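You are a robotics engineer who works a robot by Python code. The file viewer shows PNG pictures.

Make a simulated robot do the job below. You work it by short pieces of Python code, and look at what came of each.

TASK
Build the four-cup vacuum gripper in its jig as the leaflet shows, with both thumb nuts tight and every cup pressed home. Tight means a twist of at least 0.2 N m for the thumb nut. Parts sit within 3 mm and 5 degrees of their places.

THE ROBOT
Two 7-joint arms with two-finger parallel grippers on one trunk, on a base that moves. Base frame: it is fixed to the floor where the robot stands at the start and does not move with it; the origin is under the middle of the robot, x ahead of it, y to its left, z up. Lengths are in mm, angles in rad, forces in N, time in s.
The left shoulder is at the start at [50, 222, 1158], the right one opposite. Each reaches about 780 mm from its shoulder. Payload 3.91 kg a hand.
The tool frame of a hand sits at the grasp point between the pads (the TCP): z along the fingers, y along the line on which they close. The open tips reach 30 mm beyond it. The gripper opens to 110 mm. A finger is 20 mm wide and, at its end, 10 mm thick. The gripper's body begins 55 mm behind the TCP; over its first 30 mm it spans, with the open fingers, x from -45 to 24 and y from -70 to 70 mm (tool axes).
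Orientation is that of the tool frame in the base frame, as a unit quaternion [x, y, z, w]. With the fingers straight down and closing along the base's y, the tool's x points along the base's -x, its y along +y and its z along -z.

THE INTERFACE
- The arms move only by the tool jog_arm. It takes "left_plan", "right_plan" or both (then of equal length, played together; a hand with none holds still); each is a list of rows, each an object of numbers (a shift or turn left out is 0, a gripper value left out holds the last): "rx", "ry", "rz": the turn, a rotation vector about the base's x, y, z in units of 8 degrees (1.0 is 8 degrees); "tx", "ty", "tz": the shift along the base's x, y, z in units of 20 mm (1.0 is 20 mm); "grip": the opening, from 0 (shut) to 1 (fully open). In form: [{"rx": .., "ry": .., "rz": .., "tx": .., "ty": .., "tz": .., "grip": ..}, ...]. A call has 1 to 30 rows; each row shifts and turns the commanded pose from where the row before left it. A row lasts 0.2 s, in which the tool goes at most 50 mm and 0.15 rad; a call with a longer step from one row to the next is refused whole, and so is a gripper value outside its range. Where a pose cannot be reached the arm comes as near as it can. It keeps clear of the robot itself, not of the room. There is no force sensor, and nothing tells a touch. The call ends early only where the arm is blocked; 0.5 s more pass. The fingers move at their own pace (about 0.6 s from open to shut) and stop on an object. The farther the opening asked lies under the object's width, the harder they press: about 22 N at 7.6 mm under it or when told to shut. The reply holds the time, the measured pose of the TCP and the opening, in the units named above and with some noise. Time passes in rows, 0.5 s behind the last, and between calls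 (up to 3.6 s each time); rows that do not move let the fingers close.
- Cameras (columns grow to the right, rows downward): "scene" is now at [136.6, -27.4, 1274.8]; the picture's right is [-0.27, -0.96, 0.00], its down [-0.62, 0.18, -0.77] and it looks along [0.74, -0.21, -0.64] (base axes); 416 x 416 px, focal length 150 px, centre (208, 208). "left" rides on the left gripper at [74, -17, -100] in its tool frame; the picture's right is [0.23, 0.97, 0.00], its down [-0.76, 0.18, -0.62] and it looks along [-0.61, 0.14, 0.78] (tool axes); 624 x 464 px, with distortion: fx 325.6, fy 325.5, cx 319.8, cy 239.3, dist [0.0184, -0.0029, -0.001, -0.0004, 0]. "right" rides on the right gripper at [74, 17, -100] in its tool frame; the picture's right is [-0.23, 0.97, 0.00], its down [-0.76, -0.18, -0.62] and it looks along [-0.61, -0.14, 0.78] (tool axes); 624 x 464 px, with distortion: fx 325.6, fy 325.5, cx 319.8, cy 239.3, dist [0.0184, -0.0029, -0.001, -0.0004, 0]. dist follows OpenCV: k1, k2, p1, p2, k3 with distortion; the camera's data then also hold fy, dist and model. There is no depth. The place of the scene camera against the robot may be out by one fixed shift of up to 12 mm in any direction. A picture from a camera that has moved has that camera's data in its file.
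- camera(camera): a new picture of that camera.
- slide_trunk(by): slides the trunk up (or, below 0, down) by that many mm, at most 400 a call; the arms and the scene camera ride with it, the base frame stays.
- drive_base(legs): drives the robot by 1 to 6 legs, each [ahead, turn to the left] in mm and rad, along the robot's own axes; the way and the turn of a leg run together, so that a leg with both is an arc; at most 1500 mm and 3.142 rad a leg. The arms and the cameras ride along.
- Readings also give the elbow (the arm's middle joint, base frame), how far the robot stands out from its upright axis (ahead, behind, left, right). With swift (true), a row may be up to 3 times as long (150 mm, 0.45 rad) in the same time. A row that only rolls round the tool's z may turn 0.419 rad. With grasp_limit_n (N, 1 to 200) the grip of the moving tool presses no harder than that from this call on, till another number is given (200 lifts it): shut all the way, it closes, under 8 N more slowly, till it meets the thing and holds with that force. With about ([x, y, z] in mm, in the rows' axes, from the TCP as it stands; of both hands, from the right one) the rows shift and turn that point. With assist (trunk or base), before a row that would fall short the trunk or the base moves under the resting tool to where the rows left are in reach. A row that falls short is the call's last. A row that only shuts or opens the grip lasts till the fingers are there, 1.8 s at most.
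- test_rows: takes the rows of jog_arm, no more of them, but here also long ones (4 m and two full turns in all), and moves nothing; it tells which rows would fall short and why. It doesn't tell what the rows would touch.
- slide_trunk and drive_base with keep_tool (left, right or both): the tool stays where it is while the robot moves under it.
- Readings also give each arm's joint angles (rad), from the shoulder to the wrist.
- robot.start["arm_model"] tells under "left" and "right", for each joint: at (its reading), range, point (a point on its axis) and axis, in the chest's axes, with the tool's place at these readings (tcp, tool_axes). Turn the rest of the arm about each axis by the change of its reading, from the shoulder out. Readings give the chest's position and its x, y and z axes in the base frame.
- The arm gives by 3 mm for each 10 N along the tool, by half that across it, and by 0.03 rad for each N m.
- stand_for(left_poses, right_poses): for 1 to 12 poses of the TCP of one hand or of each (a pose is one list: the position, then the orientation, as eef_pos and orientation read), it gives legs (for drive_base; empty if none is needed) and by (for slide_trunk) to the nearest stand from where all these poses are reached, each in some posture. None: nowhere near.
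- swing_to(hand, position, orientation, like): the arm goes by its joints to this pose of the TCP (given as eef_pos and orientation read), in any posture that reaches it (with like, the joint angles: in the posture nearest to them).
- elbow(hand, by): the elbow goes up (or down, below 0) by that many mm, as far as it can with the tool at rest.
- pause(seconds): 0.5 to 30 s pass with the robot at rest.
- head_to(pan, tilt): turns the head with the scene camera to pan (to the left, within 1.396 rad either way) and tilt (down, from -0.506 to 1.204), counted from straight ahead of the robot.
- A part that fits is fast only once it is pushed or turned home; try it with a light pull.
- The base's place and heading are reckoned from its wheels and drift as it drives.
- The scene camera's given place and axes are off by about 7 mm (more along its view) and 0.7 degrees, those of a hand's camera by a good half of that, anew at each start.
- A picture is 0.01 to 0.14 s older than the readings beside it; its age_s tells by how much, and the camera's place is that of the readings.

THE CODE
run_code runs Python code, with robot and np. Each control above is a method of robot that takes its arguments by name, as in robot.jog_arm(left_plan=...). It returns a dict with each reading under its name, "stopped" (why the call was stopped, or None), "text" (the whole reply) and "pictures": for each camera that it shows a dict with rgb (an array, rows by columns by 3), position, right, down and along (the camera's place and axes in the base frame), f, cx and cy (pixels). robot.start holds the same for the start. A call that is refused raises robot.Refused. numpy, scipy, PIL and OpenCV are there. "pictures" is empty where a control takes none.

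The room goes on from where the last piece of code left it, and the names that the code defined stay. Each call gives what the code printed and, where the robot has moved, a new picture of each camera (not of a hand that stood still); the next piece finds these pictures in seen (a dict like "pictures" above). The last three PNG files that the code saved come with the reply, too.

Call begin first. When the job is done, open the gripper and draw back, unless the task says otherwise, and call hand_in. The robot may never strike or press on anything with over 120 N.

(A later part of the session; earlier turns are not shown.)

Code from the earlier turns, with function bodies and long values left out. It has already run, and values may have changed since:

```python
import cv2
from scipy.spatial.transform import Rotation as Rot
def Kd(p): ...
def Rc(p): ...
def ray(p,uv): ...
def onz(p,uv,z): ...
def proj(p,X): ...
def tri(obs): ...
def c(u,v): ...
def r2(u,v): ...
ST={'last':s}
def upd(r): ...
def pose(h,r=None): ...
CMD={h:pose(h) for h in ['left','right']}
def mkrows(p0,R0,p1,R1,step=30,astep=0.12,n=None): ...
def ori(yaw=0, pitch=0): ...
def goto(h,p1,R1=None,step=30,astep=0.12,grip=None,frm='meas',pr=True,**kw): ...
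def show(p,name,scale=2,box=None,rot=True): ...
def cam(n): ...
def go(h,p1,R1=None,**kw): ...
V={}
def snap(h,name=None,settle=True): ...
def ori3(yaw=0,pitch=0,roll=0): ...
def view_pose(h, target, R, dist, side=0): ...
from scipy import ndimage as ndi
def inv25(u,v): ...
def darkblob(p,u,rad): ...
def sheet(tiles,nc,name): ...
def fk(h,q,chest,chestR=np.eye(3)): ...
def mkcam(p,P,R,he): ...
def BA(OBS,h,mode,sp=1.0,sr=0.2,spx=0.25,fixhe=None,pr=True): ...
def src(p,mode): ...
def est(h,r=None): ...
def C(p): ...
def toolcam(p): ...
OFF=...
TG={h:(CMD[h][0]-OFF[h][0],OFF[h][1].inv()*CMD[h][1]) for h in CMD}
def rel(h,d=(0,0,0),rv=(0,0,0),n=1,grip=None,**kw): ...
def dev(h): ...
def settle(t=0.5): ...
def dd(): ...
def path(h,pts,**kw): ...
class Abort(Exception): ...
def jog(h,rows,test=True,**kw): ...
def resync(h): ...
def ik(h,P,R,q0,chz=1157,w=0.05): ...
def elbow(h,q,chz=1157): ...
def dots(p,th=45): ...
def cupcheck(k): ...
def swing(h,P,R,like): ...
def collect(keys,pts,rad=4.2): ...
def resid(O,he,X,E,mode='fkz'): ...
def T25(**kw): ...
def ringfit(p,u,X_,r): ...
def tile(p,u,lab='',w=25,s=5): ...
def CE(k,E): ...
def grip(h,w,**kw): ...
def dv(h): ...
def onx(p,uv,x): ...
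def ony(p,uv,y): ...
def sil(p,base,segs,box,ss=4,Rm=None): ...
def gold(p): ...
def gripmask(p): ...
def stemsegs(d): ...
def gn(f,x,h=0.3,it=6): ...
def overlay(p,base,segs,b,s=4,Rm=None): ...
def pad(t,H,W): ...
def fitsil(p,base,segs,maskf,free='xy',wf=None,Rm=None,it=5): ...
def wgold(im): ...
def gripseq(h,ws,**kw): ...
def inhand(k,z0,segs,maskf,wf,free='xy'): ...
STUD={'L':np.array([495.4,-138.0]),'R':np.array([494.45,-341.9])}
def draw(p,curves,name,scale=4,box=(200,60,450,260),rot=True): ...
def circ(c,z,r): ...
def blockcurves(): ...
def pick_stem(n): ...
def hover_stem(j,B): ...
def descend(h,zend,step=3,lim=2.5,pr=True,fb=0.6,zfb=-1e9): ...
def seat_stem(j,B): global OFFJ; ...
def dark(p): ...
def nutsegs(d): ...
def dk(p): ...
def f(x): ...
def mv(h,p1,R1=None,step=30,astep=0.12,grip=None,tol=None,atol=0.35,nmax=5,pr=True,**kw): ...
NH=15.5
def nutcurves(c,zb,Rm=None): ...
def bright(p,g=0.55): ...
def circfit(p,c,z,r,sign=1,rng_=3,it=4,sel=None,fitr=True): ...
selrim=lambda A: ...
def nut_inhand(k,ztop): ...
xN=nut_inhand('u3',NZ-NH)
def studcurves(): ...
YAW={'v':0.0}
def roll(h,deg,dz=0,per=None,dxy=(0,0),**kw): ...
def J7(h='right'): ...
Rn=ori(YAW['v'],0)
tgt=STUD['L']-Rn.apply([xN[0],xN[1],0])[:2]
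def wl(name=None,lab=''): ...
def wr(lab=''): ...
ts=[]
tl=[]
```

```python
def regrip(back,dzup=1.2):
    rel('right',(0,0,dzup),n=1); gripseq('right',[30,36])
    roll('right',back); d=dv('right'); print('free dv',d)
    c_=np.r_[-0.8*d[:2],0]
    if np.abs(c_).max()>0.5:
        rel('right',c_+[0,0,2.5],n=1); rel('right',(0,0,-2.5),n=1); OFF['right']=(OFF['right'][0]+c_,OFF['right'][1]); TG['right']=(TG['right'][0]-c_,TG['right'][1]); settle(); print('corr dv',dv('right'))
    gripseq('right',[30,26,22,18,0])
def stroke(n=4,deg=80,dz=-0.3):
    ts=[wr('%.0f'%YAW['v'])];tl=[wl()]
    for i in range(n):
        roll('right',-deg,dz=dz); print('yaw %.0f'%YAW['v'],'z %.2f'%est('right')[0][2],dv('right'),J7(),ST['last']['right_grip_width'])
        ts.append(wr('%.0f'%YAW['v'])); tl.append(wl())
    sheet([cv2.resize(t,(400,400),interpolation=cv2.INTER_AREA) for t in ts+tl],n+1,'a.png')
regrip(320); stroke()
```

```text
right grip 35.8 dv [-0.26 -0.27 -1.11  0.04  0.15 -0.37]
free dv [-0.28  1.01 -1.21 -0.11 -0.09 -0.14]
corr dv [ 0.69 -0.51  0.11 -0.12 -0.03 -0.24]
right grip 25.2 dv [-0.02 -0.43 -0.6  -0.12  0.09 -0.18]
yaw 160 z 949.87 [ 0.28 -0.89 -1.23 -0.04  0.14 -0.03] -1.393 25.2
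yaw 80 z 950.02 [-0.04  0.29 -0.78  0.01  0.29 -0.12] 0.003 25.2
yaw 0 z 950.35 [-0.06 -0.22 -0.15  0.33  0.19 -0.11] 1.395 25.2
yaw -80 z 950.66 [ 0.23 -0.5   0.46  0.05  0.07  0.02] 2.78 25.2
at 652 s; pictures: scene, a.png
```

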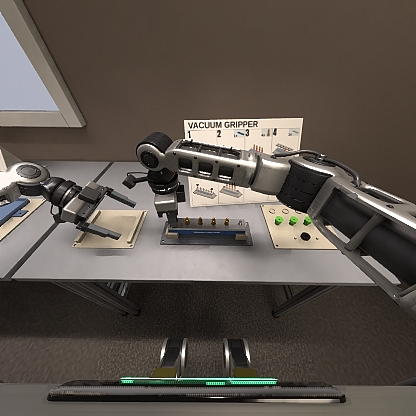

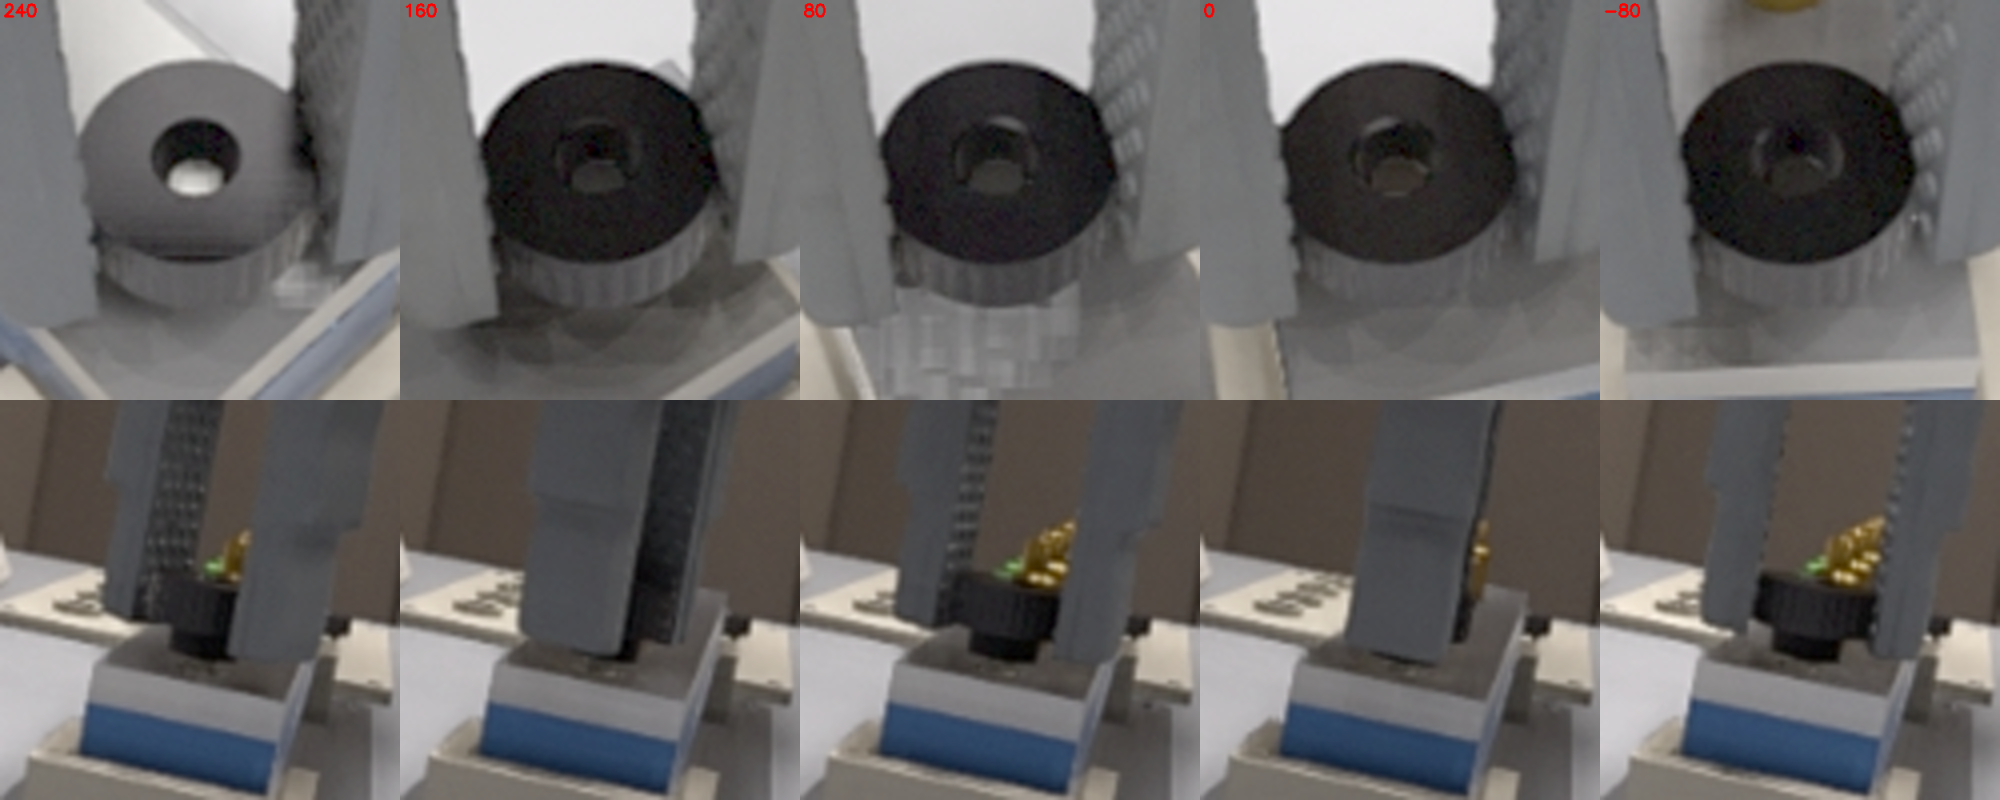

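```python
HIST=[]
def stroke(n=8,deg=40,dz=-0.15,stop=None):
    ts=[];tl=[]
    def rec():
        a=snap('right',None,settle=False); b=snap('left',None,settle=False); HIST.append((YAW['v'],a,b))
        t=cv2.resize(bright(a,0.5)['rgb'][155:235,286:366],None,fx=5,fy=5,interpolation=cv2.INTER_CUBIC)[::-1,::-1].copy(); cv2.putText(t,'%.0f'%YAW['v'],(4,20),0,0.7,(255,0,0),2); ts.append(t)
    rec()
    for i in range(n):
        roll('right',-deg,dz=dz); d=dv('right'); print('yaw %.0f'%YAW['v'],'z %.2f'%est('right')[0][2],d,J7(),ST['last']['right_grip_width'])
        rec()
        if stop and d[5]>stop: break
    sheet(ts,5,'a.png')
pre=snap('left',None,settle=False)
regrip(320,dzup=0.3); stroke()
sheet([cv2.resize(bright(p,0.7)['rgb'][165:235,280:350],None,fx=10,fy=10,interpolation=cv2.INTER_CUBIC)[::-1,::-1] for p in (pre,HIST[-1][2])],2,'b.png')
```

```text
right grip 35.9 dv [-0.49 -0.67  0.36  0.03  0.05  0.07]
free dv [ 0.21  0.07  1.14 -0.37 -0.05 -0.09]
right grip 25.4 dv [-0.21 -0.35  0.4  -0.48  0.14 -0.03]
yaw 200 z 950.89 [ 0.25  0.03  0.54 -0.22  0.28 -0.33] -2.089 25.4
yaw 160 z 951.37 [-0.15 -0.08  1.17 -0.02  0.52  0.18] -1.403 25.4
yaw 120 z 951.48 [ 0.11 -0.69  1.43 -0.    0.3   0.  ] -0.703 25.4
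yaw 80 z 951.21 [ 0.1   0.16  1.31  0.04  0.34 -0.07] -0.009 25.4
yaw 40 z 951.27 [-0.02 -0.43  1.52  0.09  0.21 -0.02] 0.689 25.4
yaw 0 z 952.04 [-0.67 -0.05  2.44  0.26  0.14 -0.01] 1.382 25.3
yaw -40 z 951.33 [-0.35 -0.26  1.88  0.28  0.11  0.  ] 2.072 25.3
yaw -80 z 950.88 [ 0.36 -0.62  1.58 -0.3   0.03 -0.36] 2.765 25.3
at 676 s; pictures: scene, a.png, b.png
```

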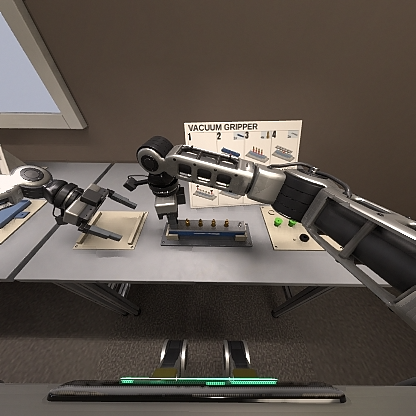

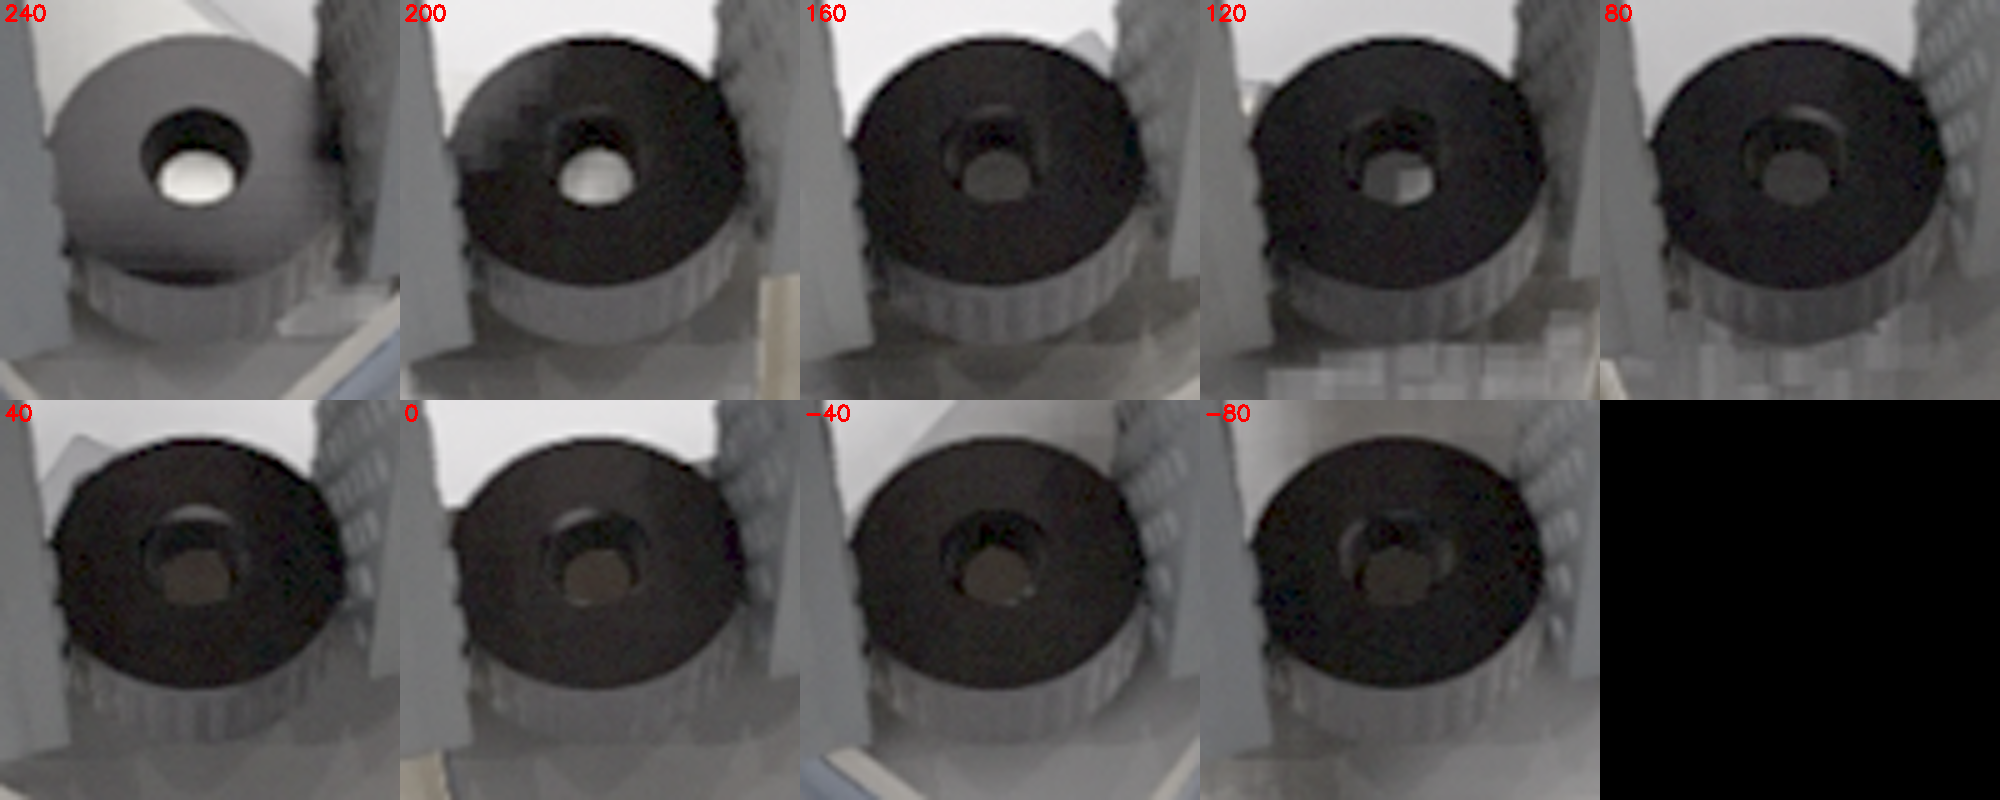

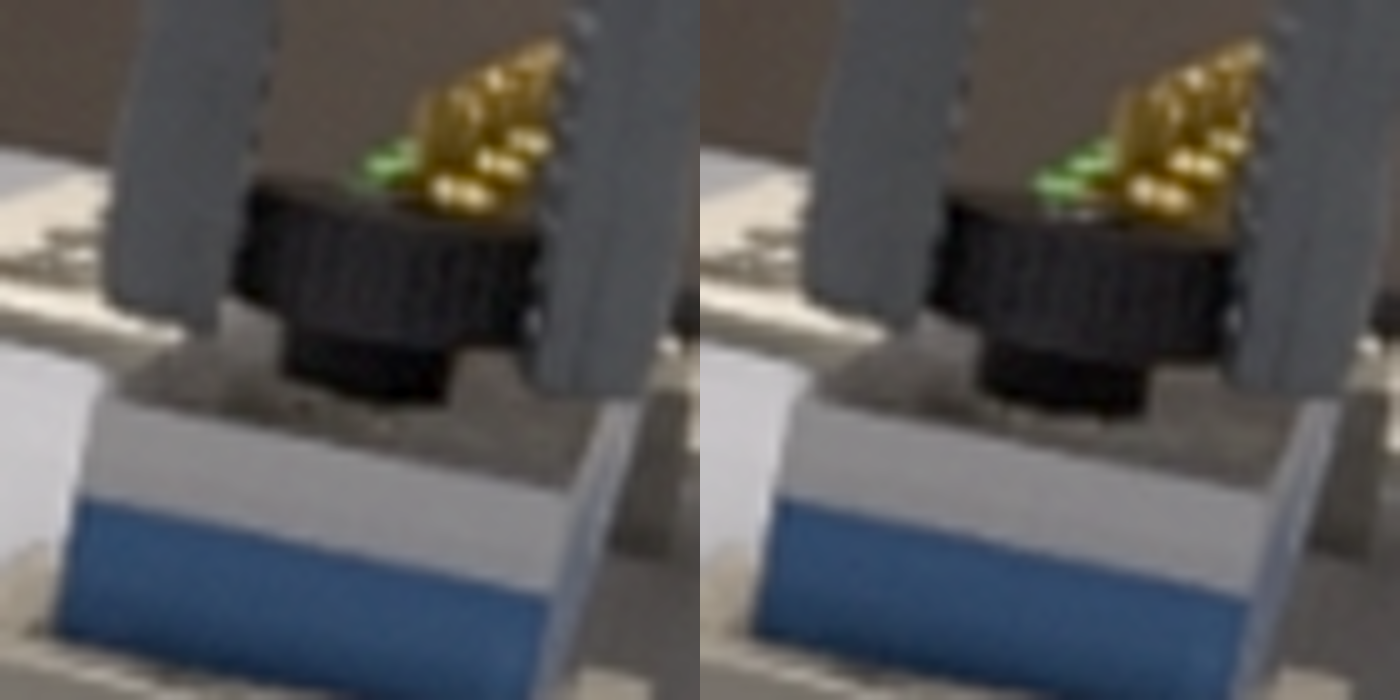

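```python
pre=HIST[-1][2]; print(ST['last']['chest position'],ST['last']['right_joint angles'])
regrip(320,dzup=0.3); stroke(stop=0.7)
sheet([cv2.resize(bright(p,0.7)['rgb'][165:235,280:350],None,fx=10,fy=10,interpolation=cv2.INTER_CUBIC)[::-1,::-1] for p in (pre,HIST[-1][2])],2,'b.png')
```

```text
[84.2, -238.3, 1178.0] [1.306, -0.094, -1.368, 1.319, 1.255, -1.723, 2.765]
right grip 36.2 dv [ 0.44 -0.25  1.28 -0.19  0.   -0.25]
free dv [-0.06 -0.55  0.78 -0.48  0.12 -0.09]
right grip 24.4 dv [-0.06 -0.55  0.78 -0.48  0.12 -0.09]
yaw 200 z 951.69 [ 0.08 -0.32  2.24 -0.32  0.38 -0.09] -2.093 24.4
yaw 160 z 951.08 [-0.85 -0.04  1.78  0.07  0.47 -0.02] -1.395 24.4
yaw 120 z 951.01 [ 0.13 -0.09  1.86  0.02  0.5  -0.08] -0.703 24.4
yaw 80 z 952.68 [-0.39 -0.47  3.68  0.22  0.42 -0.  ] -0.003 24.4
yaw 40 z 952.48 [ 0.6  -0.42  3.63  0.16  0.51 -0.25] 0.695 24.4
yaw 0 z 951.76 [-0.81 -0.11  3.06  0.16  0.36  0.06] 1.389 24.4
yaw -40 z 951.86 [ 0.1   0.18  3.31  0.05  0.15 -0.08] 2.082 24.4
yaw -80 z 952.70 [-0.08  0.1   4.3   0.1   0.03  0.07] 2.775 24.4
at 701 s; pictures: scene, a.png, b.png
```

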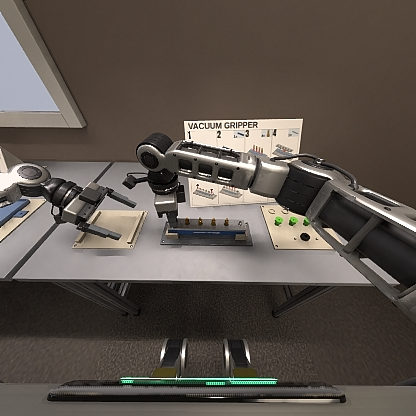

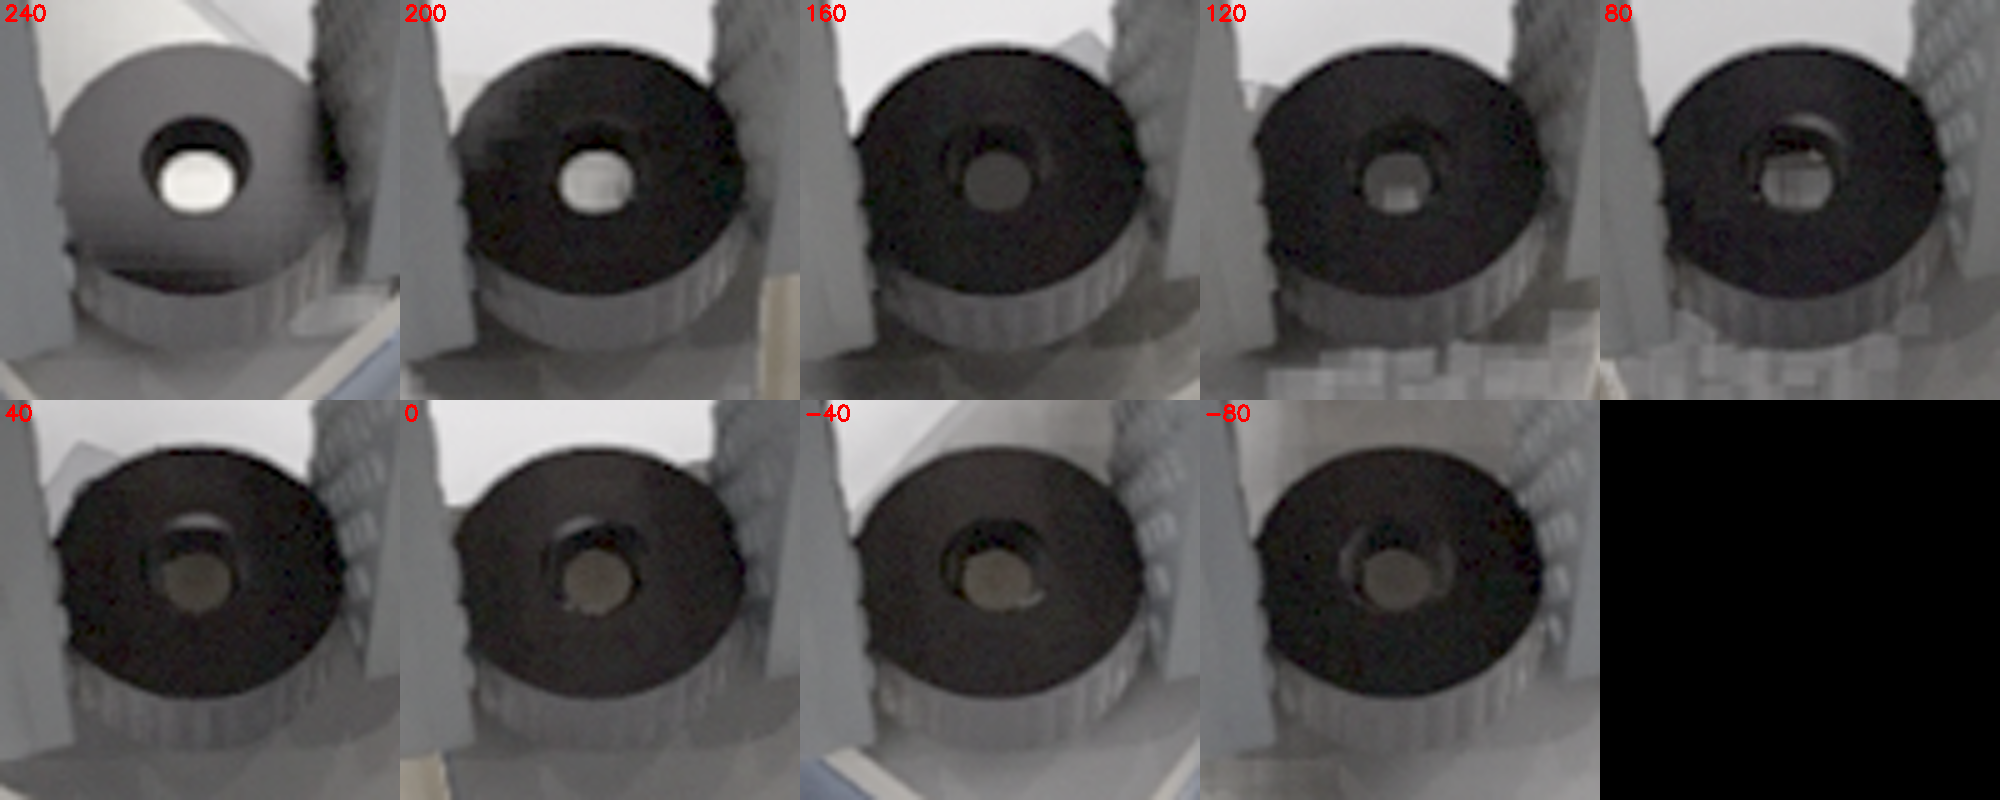

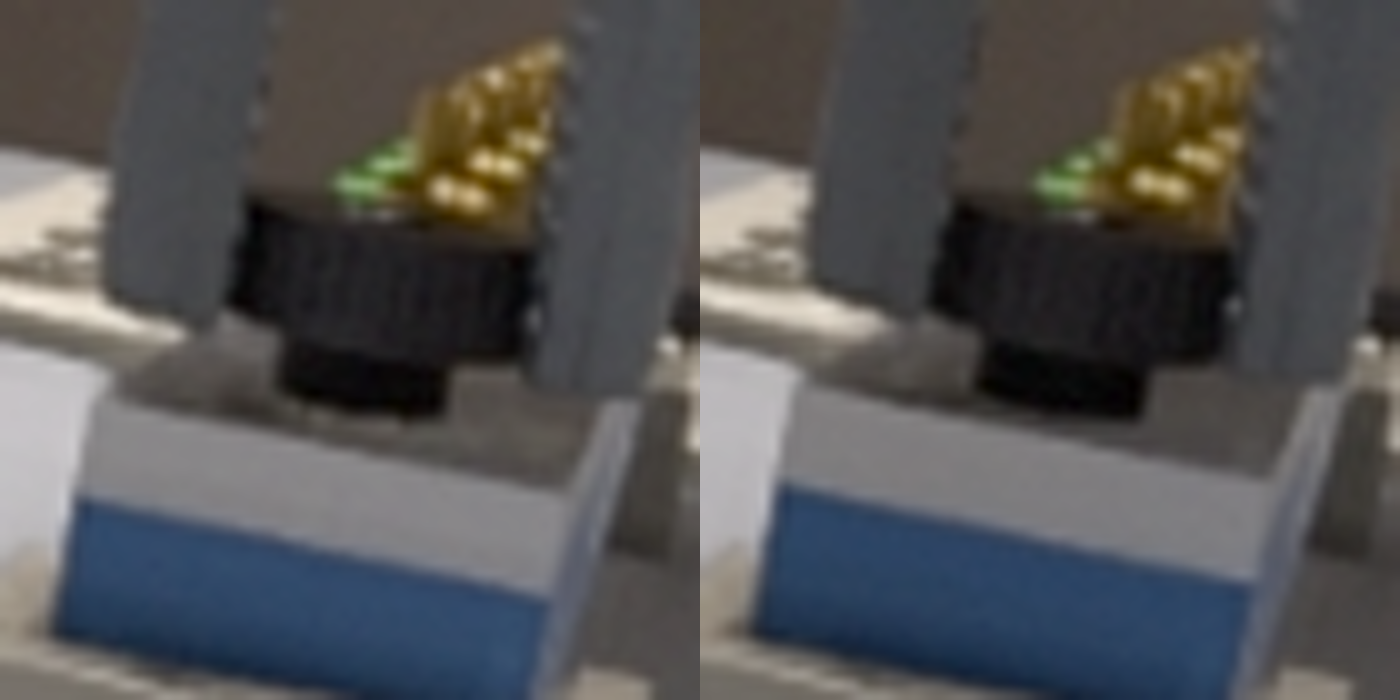

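```python
def shiftpx(a,b,box):
    A=a['rgb'][box[1]:box[3],box[0]:box[2]].astype(np.float32); Bi=b['rgb'].astype(np.float32)
    def c_(d):
        Bp=cv2.getRectSubPix(Bi,(box[2]-box[0],box[3]-box[1]),((box[0]+box[2]-1)/2+d[0],(box[1]+box[3]-1)/2+d[1]))
        return ((A-A.mean())/A.std()-(Bp-Bp.mean())/Bp.std()).ravel()
    return gn(c_,[0,0],h=0.25,it=8)
def lift(p,ref=None):
    ref=ref or V['w0']
    return (shiftpx(ref,p,(292,169,347,184))-shiftpx(ref,p,(270,95,395,150)))[1]*0.8
print([round(lift(h[2]),2) for h in HIST])
for i in range(2):
    rel('right',(0,0,-1.3),n=1); settle(); p=snap('left',None,settle=False); print(lift(p),dv('right'),est('right')[0],ST['last']['chest position'],ST['last']['right_eef_pos'])
```

```text
[np.float64(-0.01), np.float64(-0.0), np.float64(0.0), np.float64(0.27), np.float64(0.07), np.float64(0.11), np.float64(-0.02), np.float64(-0.09), np.float64(0.57), np.float64(-0.0), np.float64(0.1), np.float64(0.13), np.float64(0.07), np.float64(1.31), np.float64(0.97), np.float64(1.31), np.float64(0.64), np.float64(1.6)]
0.6335269681549107 [-0.34  0.11  4.59 -0.08  0.12  0.16] [ 496.16 -137.33  951.69] [84.2, -237.6, 1173.8] [496.0, -136.8, 951.1]
-0.27393840771364925 [-0.78  0.13  4.75 -0.14  0.02  0.16] [ 495.72 -137.32  950.55] [84.2, -237.7, 1173.8] [494.1, -135.5, 949.8]
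at 703 s; pictures: scene
```

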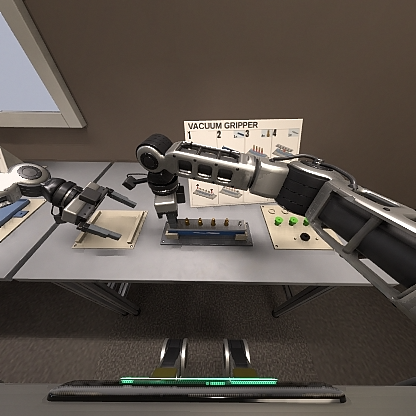

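```python
def rezero(h='right'):
    d=dv(h); TG[h]=(TG[h][0]+[0,0,d[2]],TG[h][1]); OFF[h]=(OFF[h][0]-[0,0,d[2]],OFF[h][1])
def regrip(back,zgrip,push=1.8):
    gripseq('right',[30,36])
    roll('right',back); rezero(); d=dv('right'); print('free dv',d,est('right')[0],ST['last']['chest position'],'off',OFF['right'][0])
    c_=np.r_[-0.8*d[:2],0]; dz=zgrip-est('right')[0][2]
    rel('right',c_+[0,0,2.5],n=1); rel('right',(0,0,-2.5+dz),n=1); OFF['right']=(OFF['right'][0]+c_,OFF['right'][1]); TG['right']=(TG['right'][0]-c_,TG['right'][1]); settle(); print('corr dv',dv('right'))
    gripseq('right',[30,26,22,18,0]); rel('right',(0,0,-push),n=1); settle(); print('pushed',dv('right'))
def stroke(n=8,deg=40,dz=-0.2,stop=None,ref=None):
    ts=[]
    def rec():
        a=snap('right',None,settle=False); b=snap('left',None,settle=False); HIST.append((YAW['v'],a,b))
        t=cv2.resize(bright(a,0.5)['rgb'][155:235,286:366],None,fx=5,fy=5,interpolation=cv2.INTER_CUBIC)[::-1,::-1].copy(); cv2.putText(t,'%.0f'%YAW['v'],(4,20),0,0.7,(255,0,0),2); ts.append(t); return b
    rec()
    for i in range(n):
        roll('right',-deg,dz=dz); d=dv('right'); b=rec()
        print('yaw %.0f'%YAW['v'],'z %.2f'%est('right')[0][2],d,J7(),ST['last']['right_grip_width'],'lift %.2f'%LIFT(b))
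        if stop and d[5]>stop: break
    sheet(ts,5,'a.png')
LIFT=lift
pre=snap('left',None,settle=False)
regrip(320,948.5); stroke(stop=0.6)
sheet([cv2.resize(bright(p,0.7)['rgb'][165:235,280:350],None,fx=10,fy=10,interpolation=cv2.INTER_CUBIC)[::-1,::-1] for p in (pre,HIST[-1][2])],2,'b.png')
```

```text
right grip 35.8 dv [-0.62 -0.79  3.97 -0.04  0.09  0.1 ]
free dv [-0.08  0.75  0.   -0.05  0.09 -0.  ] [ 496.42 -136.7   949.36] [84.0, -237.8, 1174.2] off [ 0.63  3.55 -4.9 ]
corr dv [-0.56 -0.33  0.16 -0.06  0.1   0.11]
right grip 25.3 dv [-0.56 -0.33  0.16 -0.06  0.1  -0.  ]
pushed [ 0.01 -0.3   2.21 -0.01  0.1  -0.  ]
yaw 200 z 947.64 [-0.73 -0.34  1.14 -0.03  0.34  0.25] -2.096 25.3 lift -0.07
yaw 160 z 946.98 [ 0.16  0.45  0.68 -0.11  0.39  0.03] -1.401 25.3 lift -0.15
yaw 120 z 946.96 [-0.53  1.39  0.86  0.25  0.27  0.56] -0.712 25.3 lift -0.05
yaw 80 z 946.23 [-0.35 -0.02  0.33 -0.01  0.4   0.2 ] -0.014 25.3 lift -0.13
yaw 40 z 947.43 [-0.31 -0.67  1.73  0.02  0.22  0.36] 0.682 24.8 lift 0.04
yaw 0 z 947.47 [ 0.19 -0.22  1.97  0.32  0.26  0.11] 1.375 25.6 lift -0.05
yaw -40 z 946.48 [ 0.24 -0.53  1.18  0.04  0.07 -0.02] 2.072 24.7 lift -0.03
yaw -80 z 945.96 [-0.59 -0.04  0.86  0.05  0.04  0.41] 2.749 24.8 lift -0.04
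at 728 s; pictures: scene, right, a.png, b.png
```

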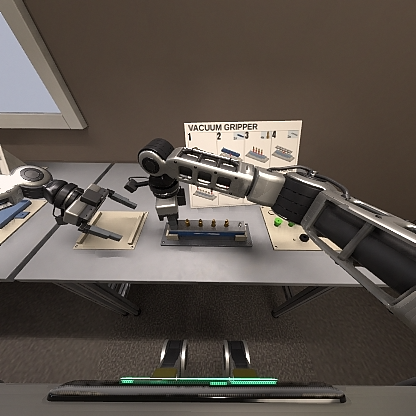

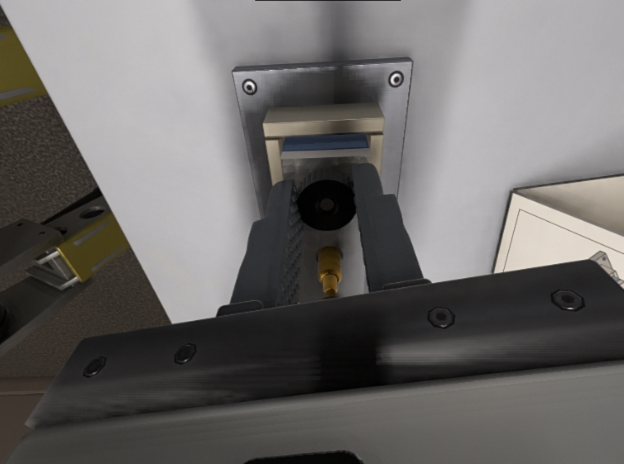

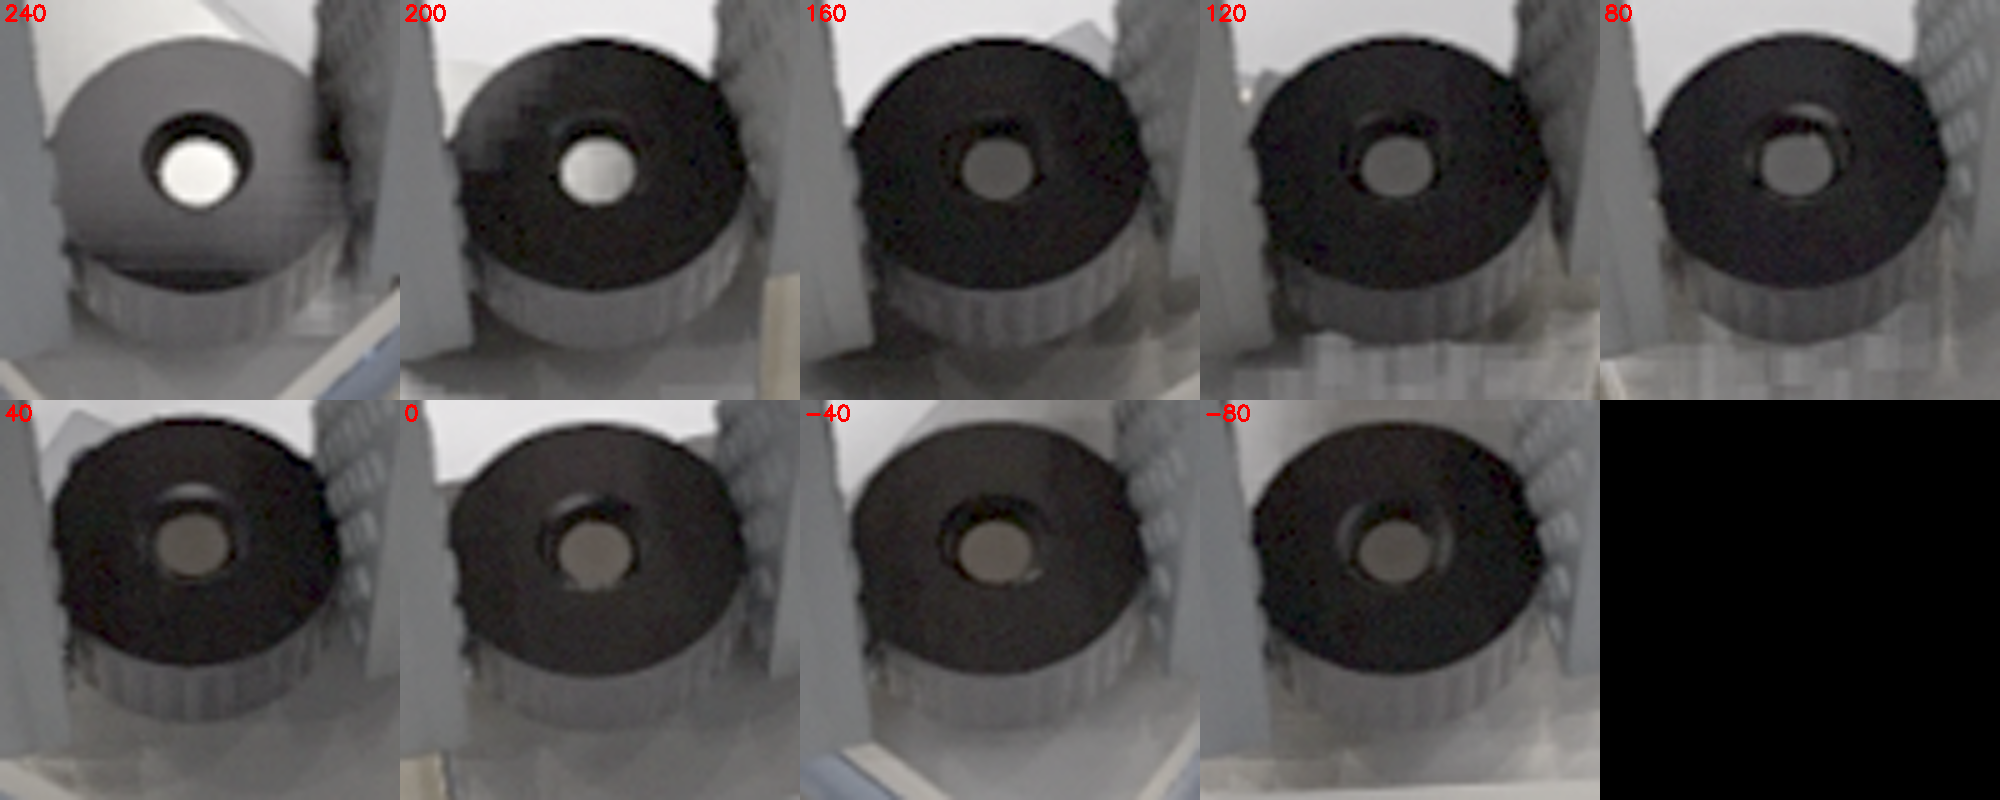

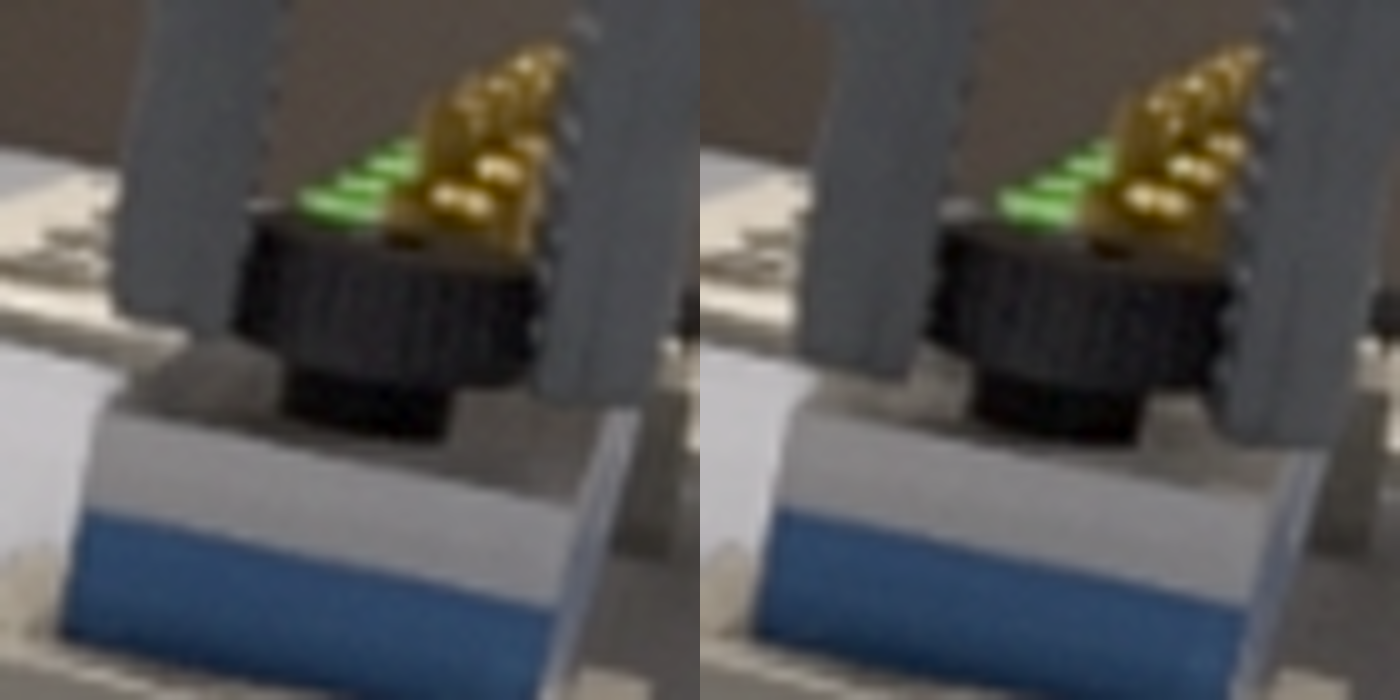

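```python
def camyaw(a,b,box=(225,55,420,140),z=871):
    """rotation of the hand about the vertical between pictures a and b, from the fixed scene (degrees)"""
    ca=C(a); us,vs=np.meshgrid(np.arange(box[0],box[2],1.),np.arange(box[1],box[3],1.)); U=np.c_[us.ravel(),vs.ravel()]
    K,d=Kd(ca); xn_=cv2.undistortPoints(U[:,None,:],K,d)[:,0]; v=np.c_[xn_,np.ones(len(xn_))]@Rc(ca).T; W=ca['position']+v*((z-ca['position'][2])/v[:,2])[:,None]
    ga=cv2.GaussianBlur(a['rgb'].astype(np.float32).mean(2),(0,0),1.0); gb=cv2.GaussianBlur(b['rgb'].astype(np.float32).mean(2),(0,0),1.0)
    A=ga[U[:,1].astype(int),U[:,0].astype(int)]; c0=src(a,'fkz')[0]
    def f(x):
        Wb=Rot.from_euler('z',-x[0],degrees=True).apply(W-c0)+c0-x[1:4]
        u=proj(ca,Wb); Bv=ndi.map_coordinates(gb,u[:,::-1].T,order=1,mode='nearest'); return (A-A.mean())/A.std()-(Bv-Bv.mean())/Bv.std()
    return gn(f,np.zeros(4),h=0.1,it=6)
a=snap('right',None); q0=ST['last']['right_joint angles']; d0=dv('right')
gripseq('right',[30,36]); b=snap('right',None); print(d0,dv('right'),q0,ST['last']['right_joint angles'])
print('spring back',camyaw(a,b))
```

```text
right grip 36.4 dv [-0.09  0.12  1.41  0.14 -0.06 -0.15]
[-0.59 -0.04  0.86  0.05  0.04  0.3 ] [-0.09  0.12  1.41  0.14 -0.06 -0.15] [1.285, -0.093, -1.36, 1.323, 1.234, -1.721, 2.751] [1.285, -0.093, -1.358, 1.323, 1.232, -1.721, 2.758]
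spring back [-0.41  0.07 -0.19 -0.16]
at 731 s; pictures: scene, right
```

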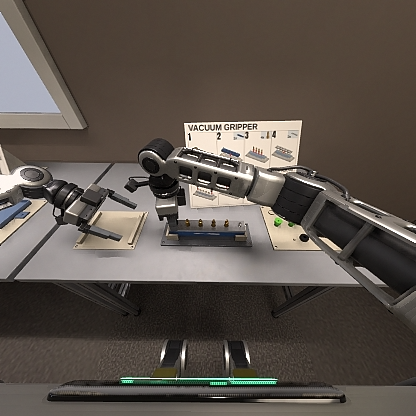

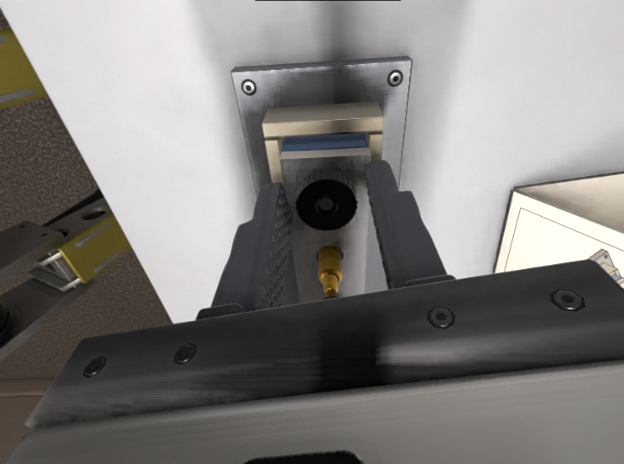

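```python
def twist_test(n=16,deg=2.0):
    base=snap('right',None); l0=snap('left',None,settle=False); d0=dv('right')[5]
    gripseq('right',[30,26,22,18,0]); out=[]; L=[l0]
    for i in range(n):
        roll('right',-deg); lag=dv('right')[5]-d0; out.append(lag); L.append(snap('left',None,settle=False))
        print('yaw %.1f lag %.2f deg ~ %.2f Nm'%(YAW['v'],lag,np.radians(lag)/0.03),ST['last']['right_grip_width'],'J7',J7())
    return out,L
roll('right',10); rezero(); rel('right',(0,0,948-est('right')[0][2]+2.5),n=1); rel('right',(0,0,-2.5),n=1); roll('right',-4); print(dv('right'),YAW)
out,L=twist_test()
sheet([cv2.resize(bright(p,0.45)['rgb'][185:218,297:332],None,fx=9,fy=9,interpolation=cv2.INTER_CUBIC)[::-1,::-1] for p in L],6,'a.png')
```

```text
[-0.26 -0.83 -0.39  0.03  0.06  0.3 ] {'v': -74.0}
right grip 24.8 dv [ 0.06 -0.63  0.16  0.13  0.01 -0.25]
yaw -76.0 lag -0.06 deg ~ -0.03 Nm 24.5 J7 2.681
yaw -78.0 lag 0.16 deg ~ 0.09 Nm 24.4 J7 2.716
yaw -80.0 lag 0.19 deg ~ 0.11 Nm 24.5 J7 2.749
yaw -82.0 lag 0.06 deg ~ 0.04 Nm 24.5 J7 2.786
yaw -84.0 lag 0.02 deg ~ 0.01 Nm 24.9 J7 2.82
yaw -86.0 lag -0.02 deg ~ -0.01 Nm 25.0 J7 2.854
yaw -88.0 lag -0.02 deg ~ -0.01 Nm 25.2 J7 2.885
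yaw -90.0 lag -0.03 deg ~ -0.02 Nm 25.1 J7 2.92
yaw -92.0 lag -0.12 deg ~ -0.07 Nm 25.2 J7 2.957
yaw -94.0 lag 0.00 deg ~ 0.00 Nm 25.0 J7 2.988
yaw -96.0 lag -0.12 deg ~ -0.07 Nm 25.0 J7 3.007
yaw -98.0 lag 0.06 deg ~ 0.04 Nm 25.0 J7 3.007
yaw -100.0 lag -0.27 deg ~ -0.16 Nm 24.9 J7 3.012
yaw -102.0 lag -0.20 deg ~ -0.12 Nm 24.9 J7 3.012
yaw -104.0 lag -0.16 deg ~ -0.09 Nm 25.1 J7 3.009
yaw -106.0 lag -0.14 deg ~ -0.08 Nm 25.0 J7 3.011
at 753 s; pictures: scene, right, a.png
```

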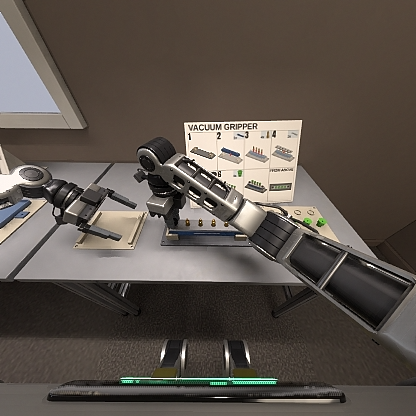

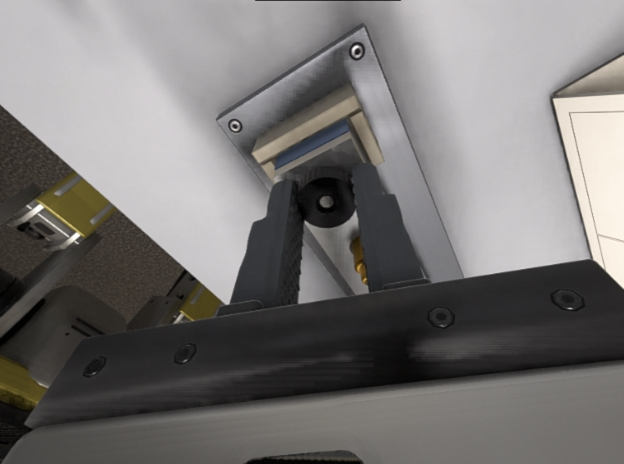

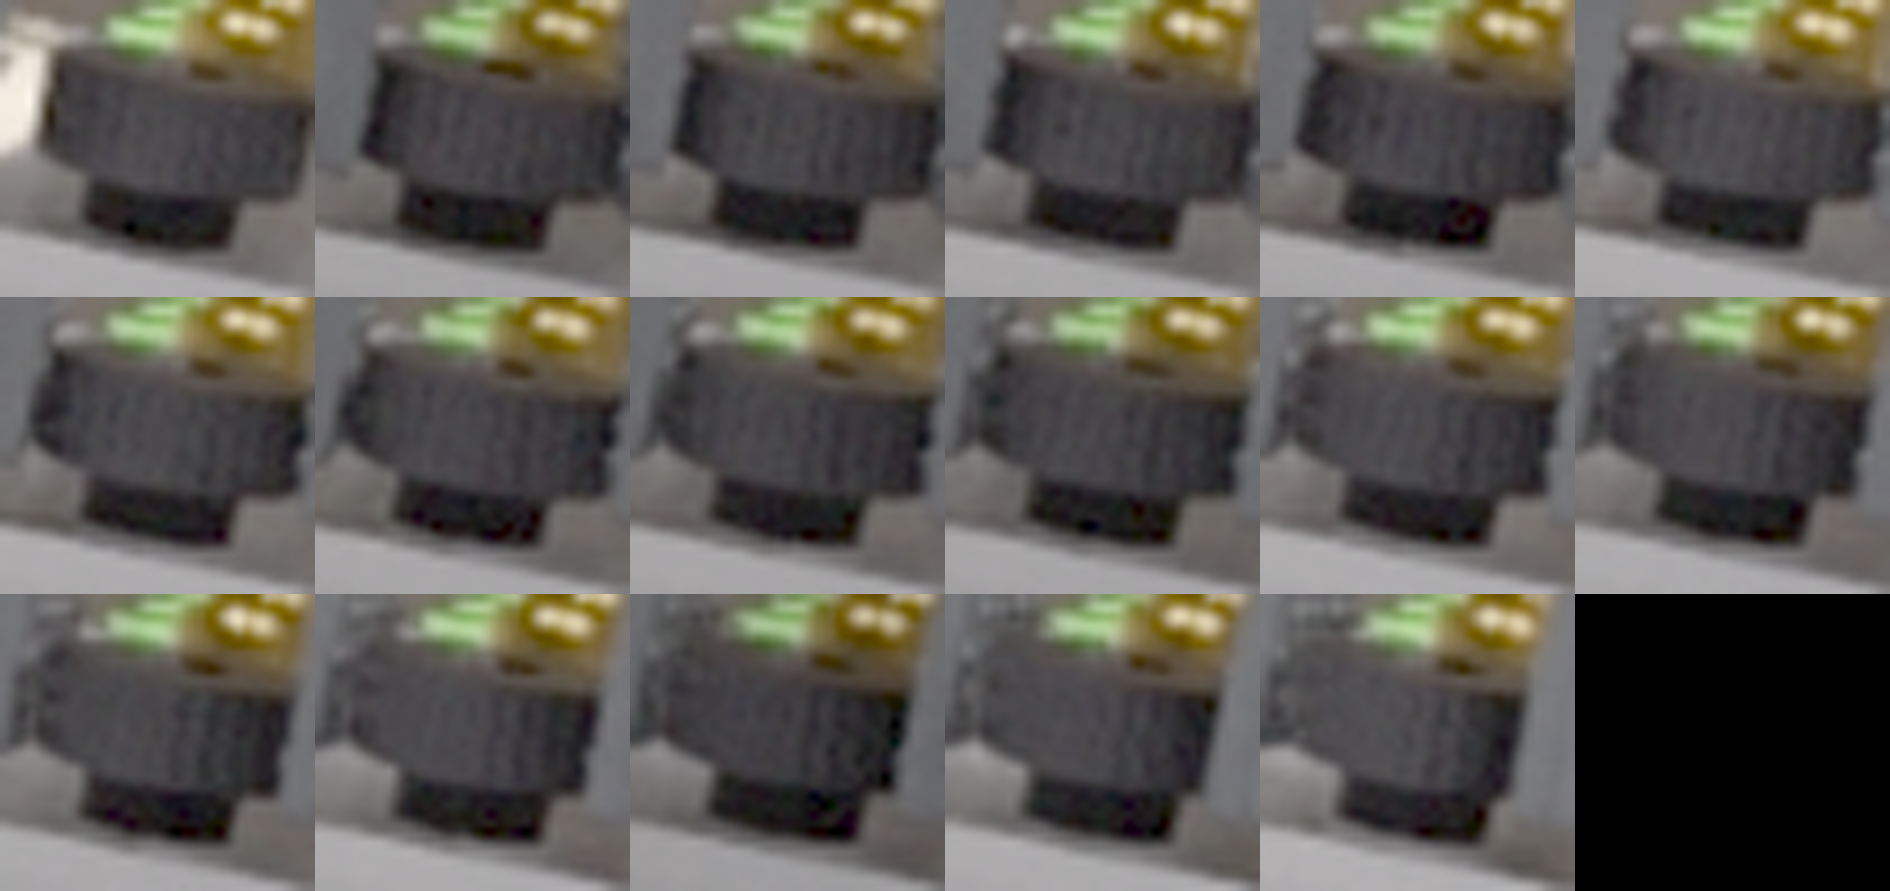

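```python
print(ST['last']['right_elbow'],ST['last']['right_joint angles'],ST['last']['chest position'])
a=snap('right',None,settle=False); gripseq('right',[30,36]); b=snap('right',None); print('spring back',camyaw(a,b,box=(215,20,400,150)))
roll('right',106); print(ST['last']['right_elbow'],ST['last']['right_joint angles'],dv('right'))
```

```text
[381.9, -374.0, 1026.3] [0.986, -0.229, -0.963, 1.318, 0.744, -2.014, 3.011] [83.0, -238.2, 1177.2]
right grip 35.8 dv [ 0.69 -0.86 -2.1  -0.3   0.19 -0.01]
spring back [-0.02  0.69 -0.09 -1.59]
[417.9, -411.9, 1095.3] [1.271, -0.098, -1.33, 1.319, 1.211, -1.747, 1.349] [ 0.82 -0.75  0.42 -0.03  0.11 -0.02]
at 757 s; pictures: scene, right
```

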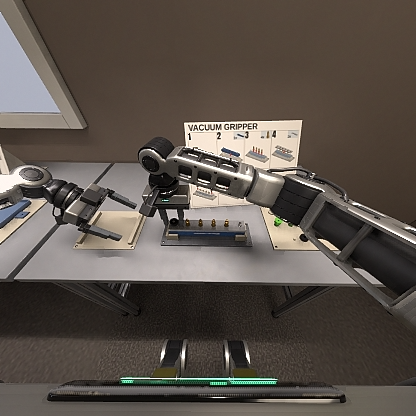

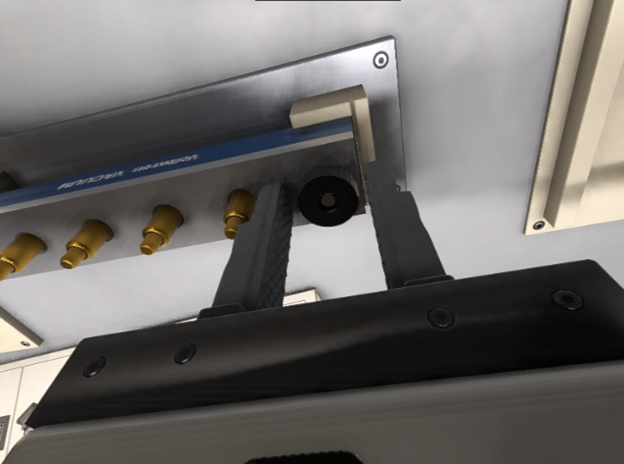

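```python
r=upd(robot.elbow(hand='right',by=70)); settle(); print(ST['last']['right_elbow'],dv('right'))
ZN=914.4+NH
def knurl(p,c,plot=False):
    p=C(p); toC=np.arctan2(*(p['position'][:2]-c)[::-1])
    x=circfit(p,c,ZN,12.9,sel=lambda A:np.abs(np.cos(A-toC))>0.5,fitr=False,rng_=2.5)
    A=toC+np.radians(np.linspace(-48,48,193)); im=p['rgb'].astype(np.float32).mean(2)
    pr=np.mean([ndi.map_coordinates(im,proj(p,np.c_[x[0]+12.9*np.cos(A),x[1]+12.9*np.sin(A),0*A+z])[:,::-1].T,order=3) for z in ZN-np.linspace(2,7.5,8)],0)
    pr=(pr-ndi.gaussian_filter1d(pr,12,mode='nearest'))*np.hanning(len(pr))
    sp={n:(pr*np.exp(-1j*n*A)).sum() for n in range(20,61)}
    return x,sp
p=snap('right',None); x,sp=knurl(p,STUD['L']); print(x,{n:round(abs(v)) for n,v in sp.items()})
draw(bright(C(p),0.5),[(circ(x,ZN,12.9),(255,255,0))],'a.png',scale=10,box=(280,155,380,240))
```

```text
[429.0, -415.2, 1156.2] [ 0.24 -0.93 -0.91 -0.01  0.27 -0.16]
[ 495.68 -137.8    12.9 ] {20: 11, 21: 8, 22: 13, 23: 26, 24: 39, 25: 48, 26: 50, 27: 43, 28: 31, 29: 23, 30: 33, 31: 46, 32: 53, 33: 52, 34: 43, 35: 30, 36: 17, 37: 7, 38: 5, 39: 6, 40: 6, 41: 5, 42: 5, 43: 6, 44: 7, 45: 8, 46: 9, 47: 8, 48: 7, 49: 4, 50: 2, 51: 5, 52: 10, 53: 15, 54: 18, 55: 20, 56: 19, 57: 16, 58: 12, 59: 7, 60: 4}
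at 759 s; pictures: scene, a.png
```

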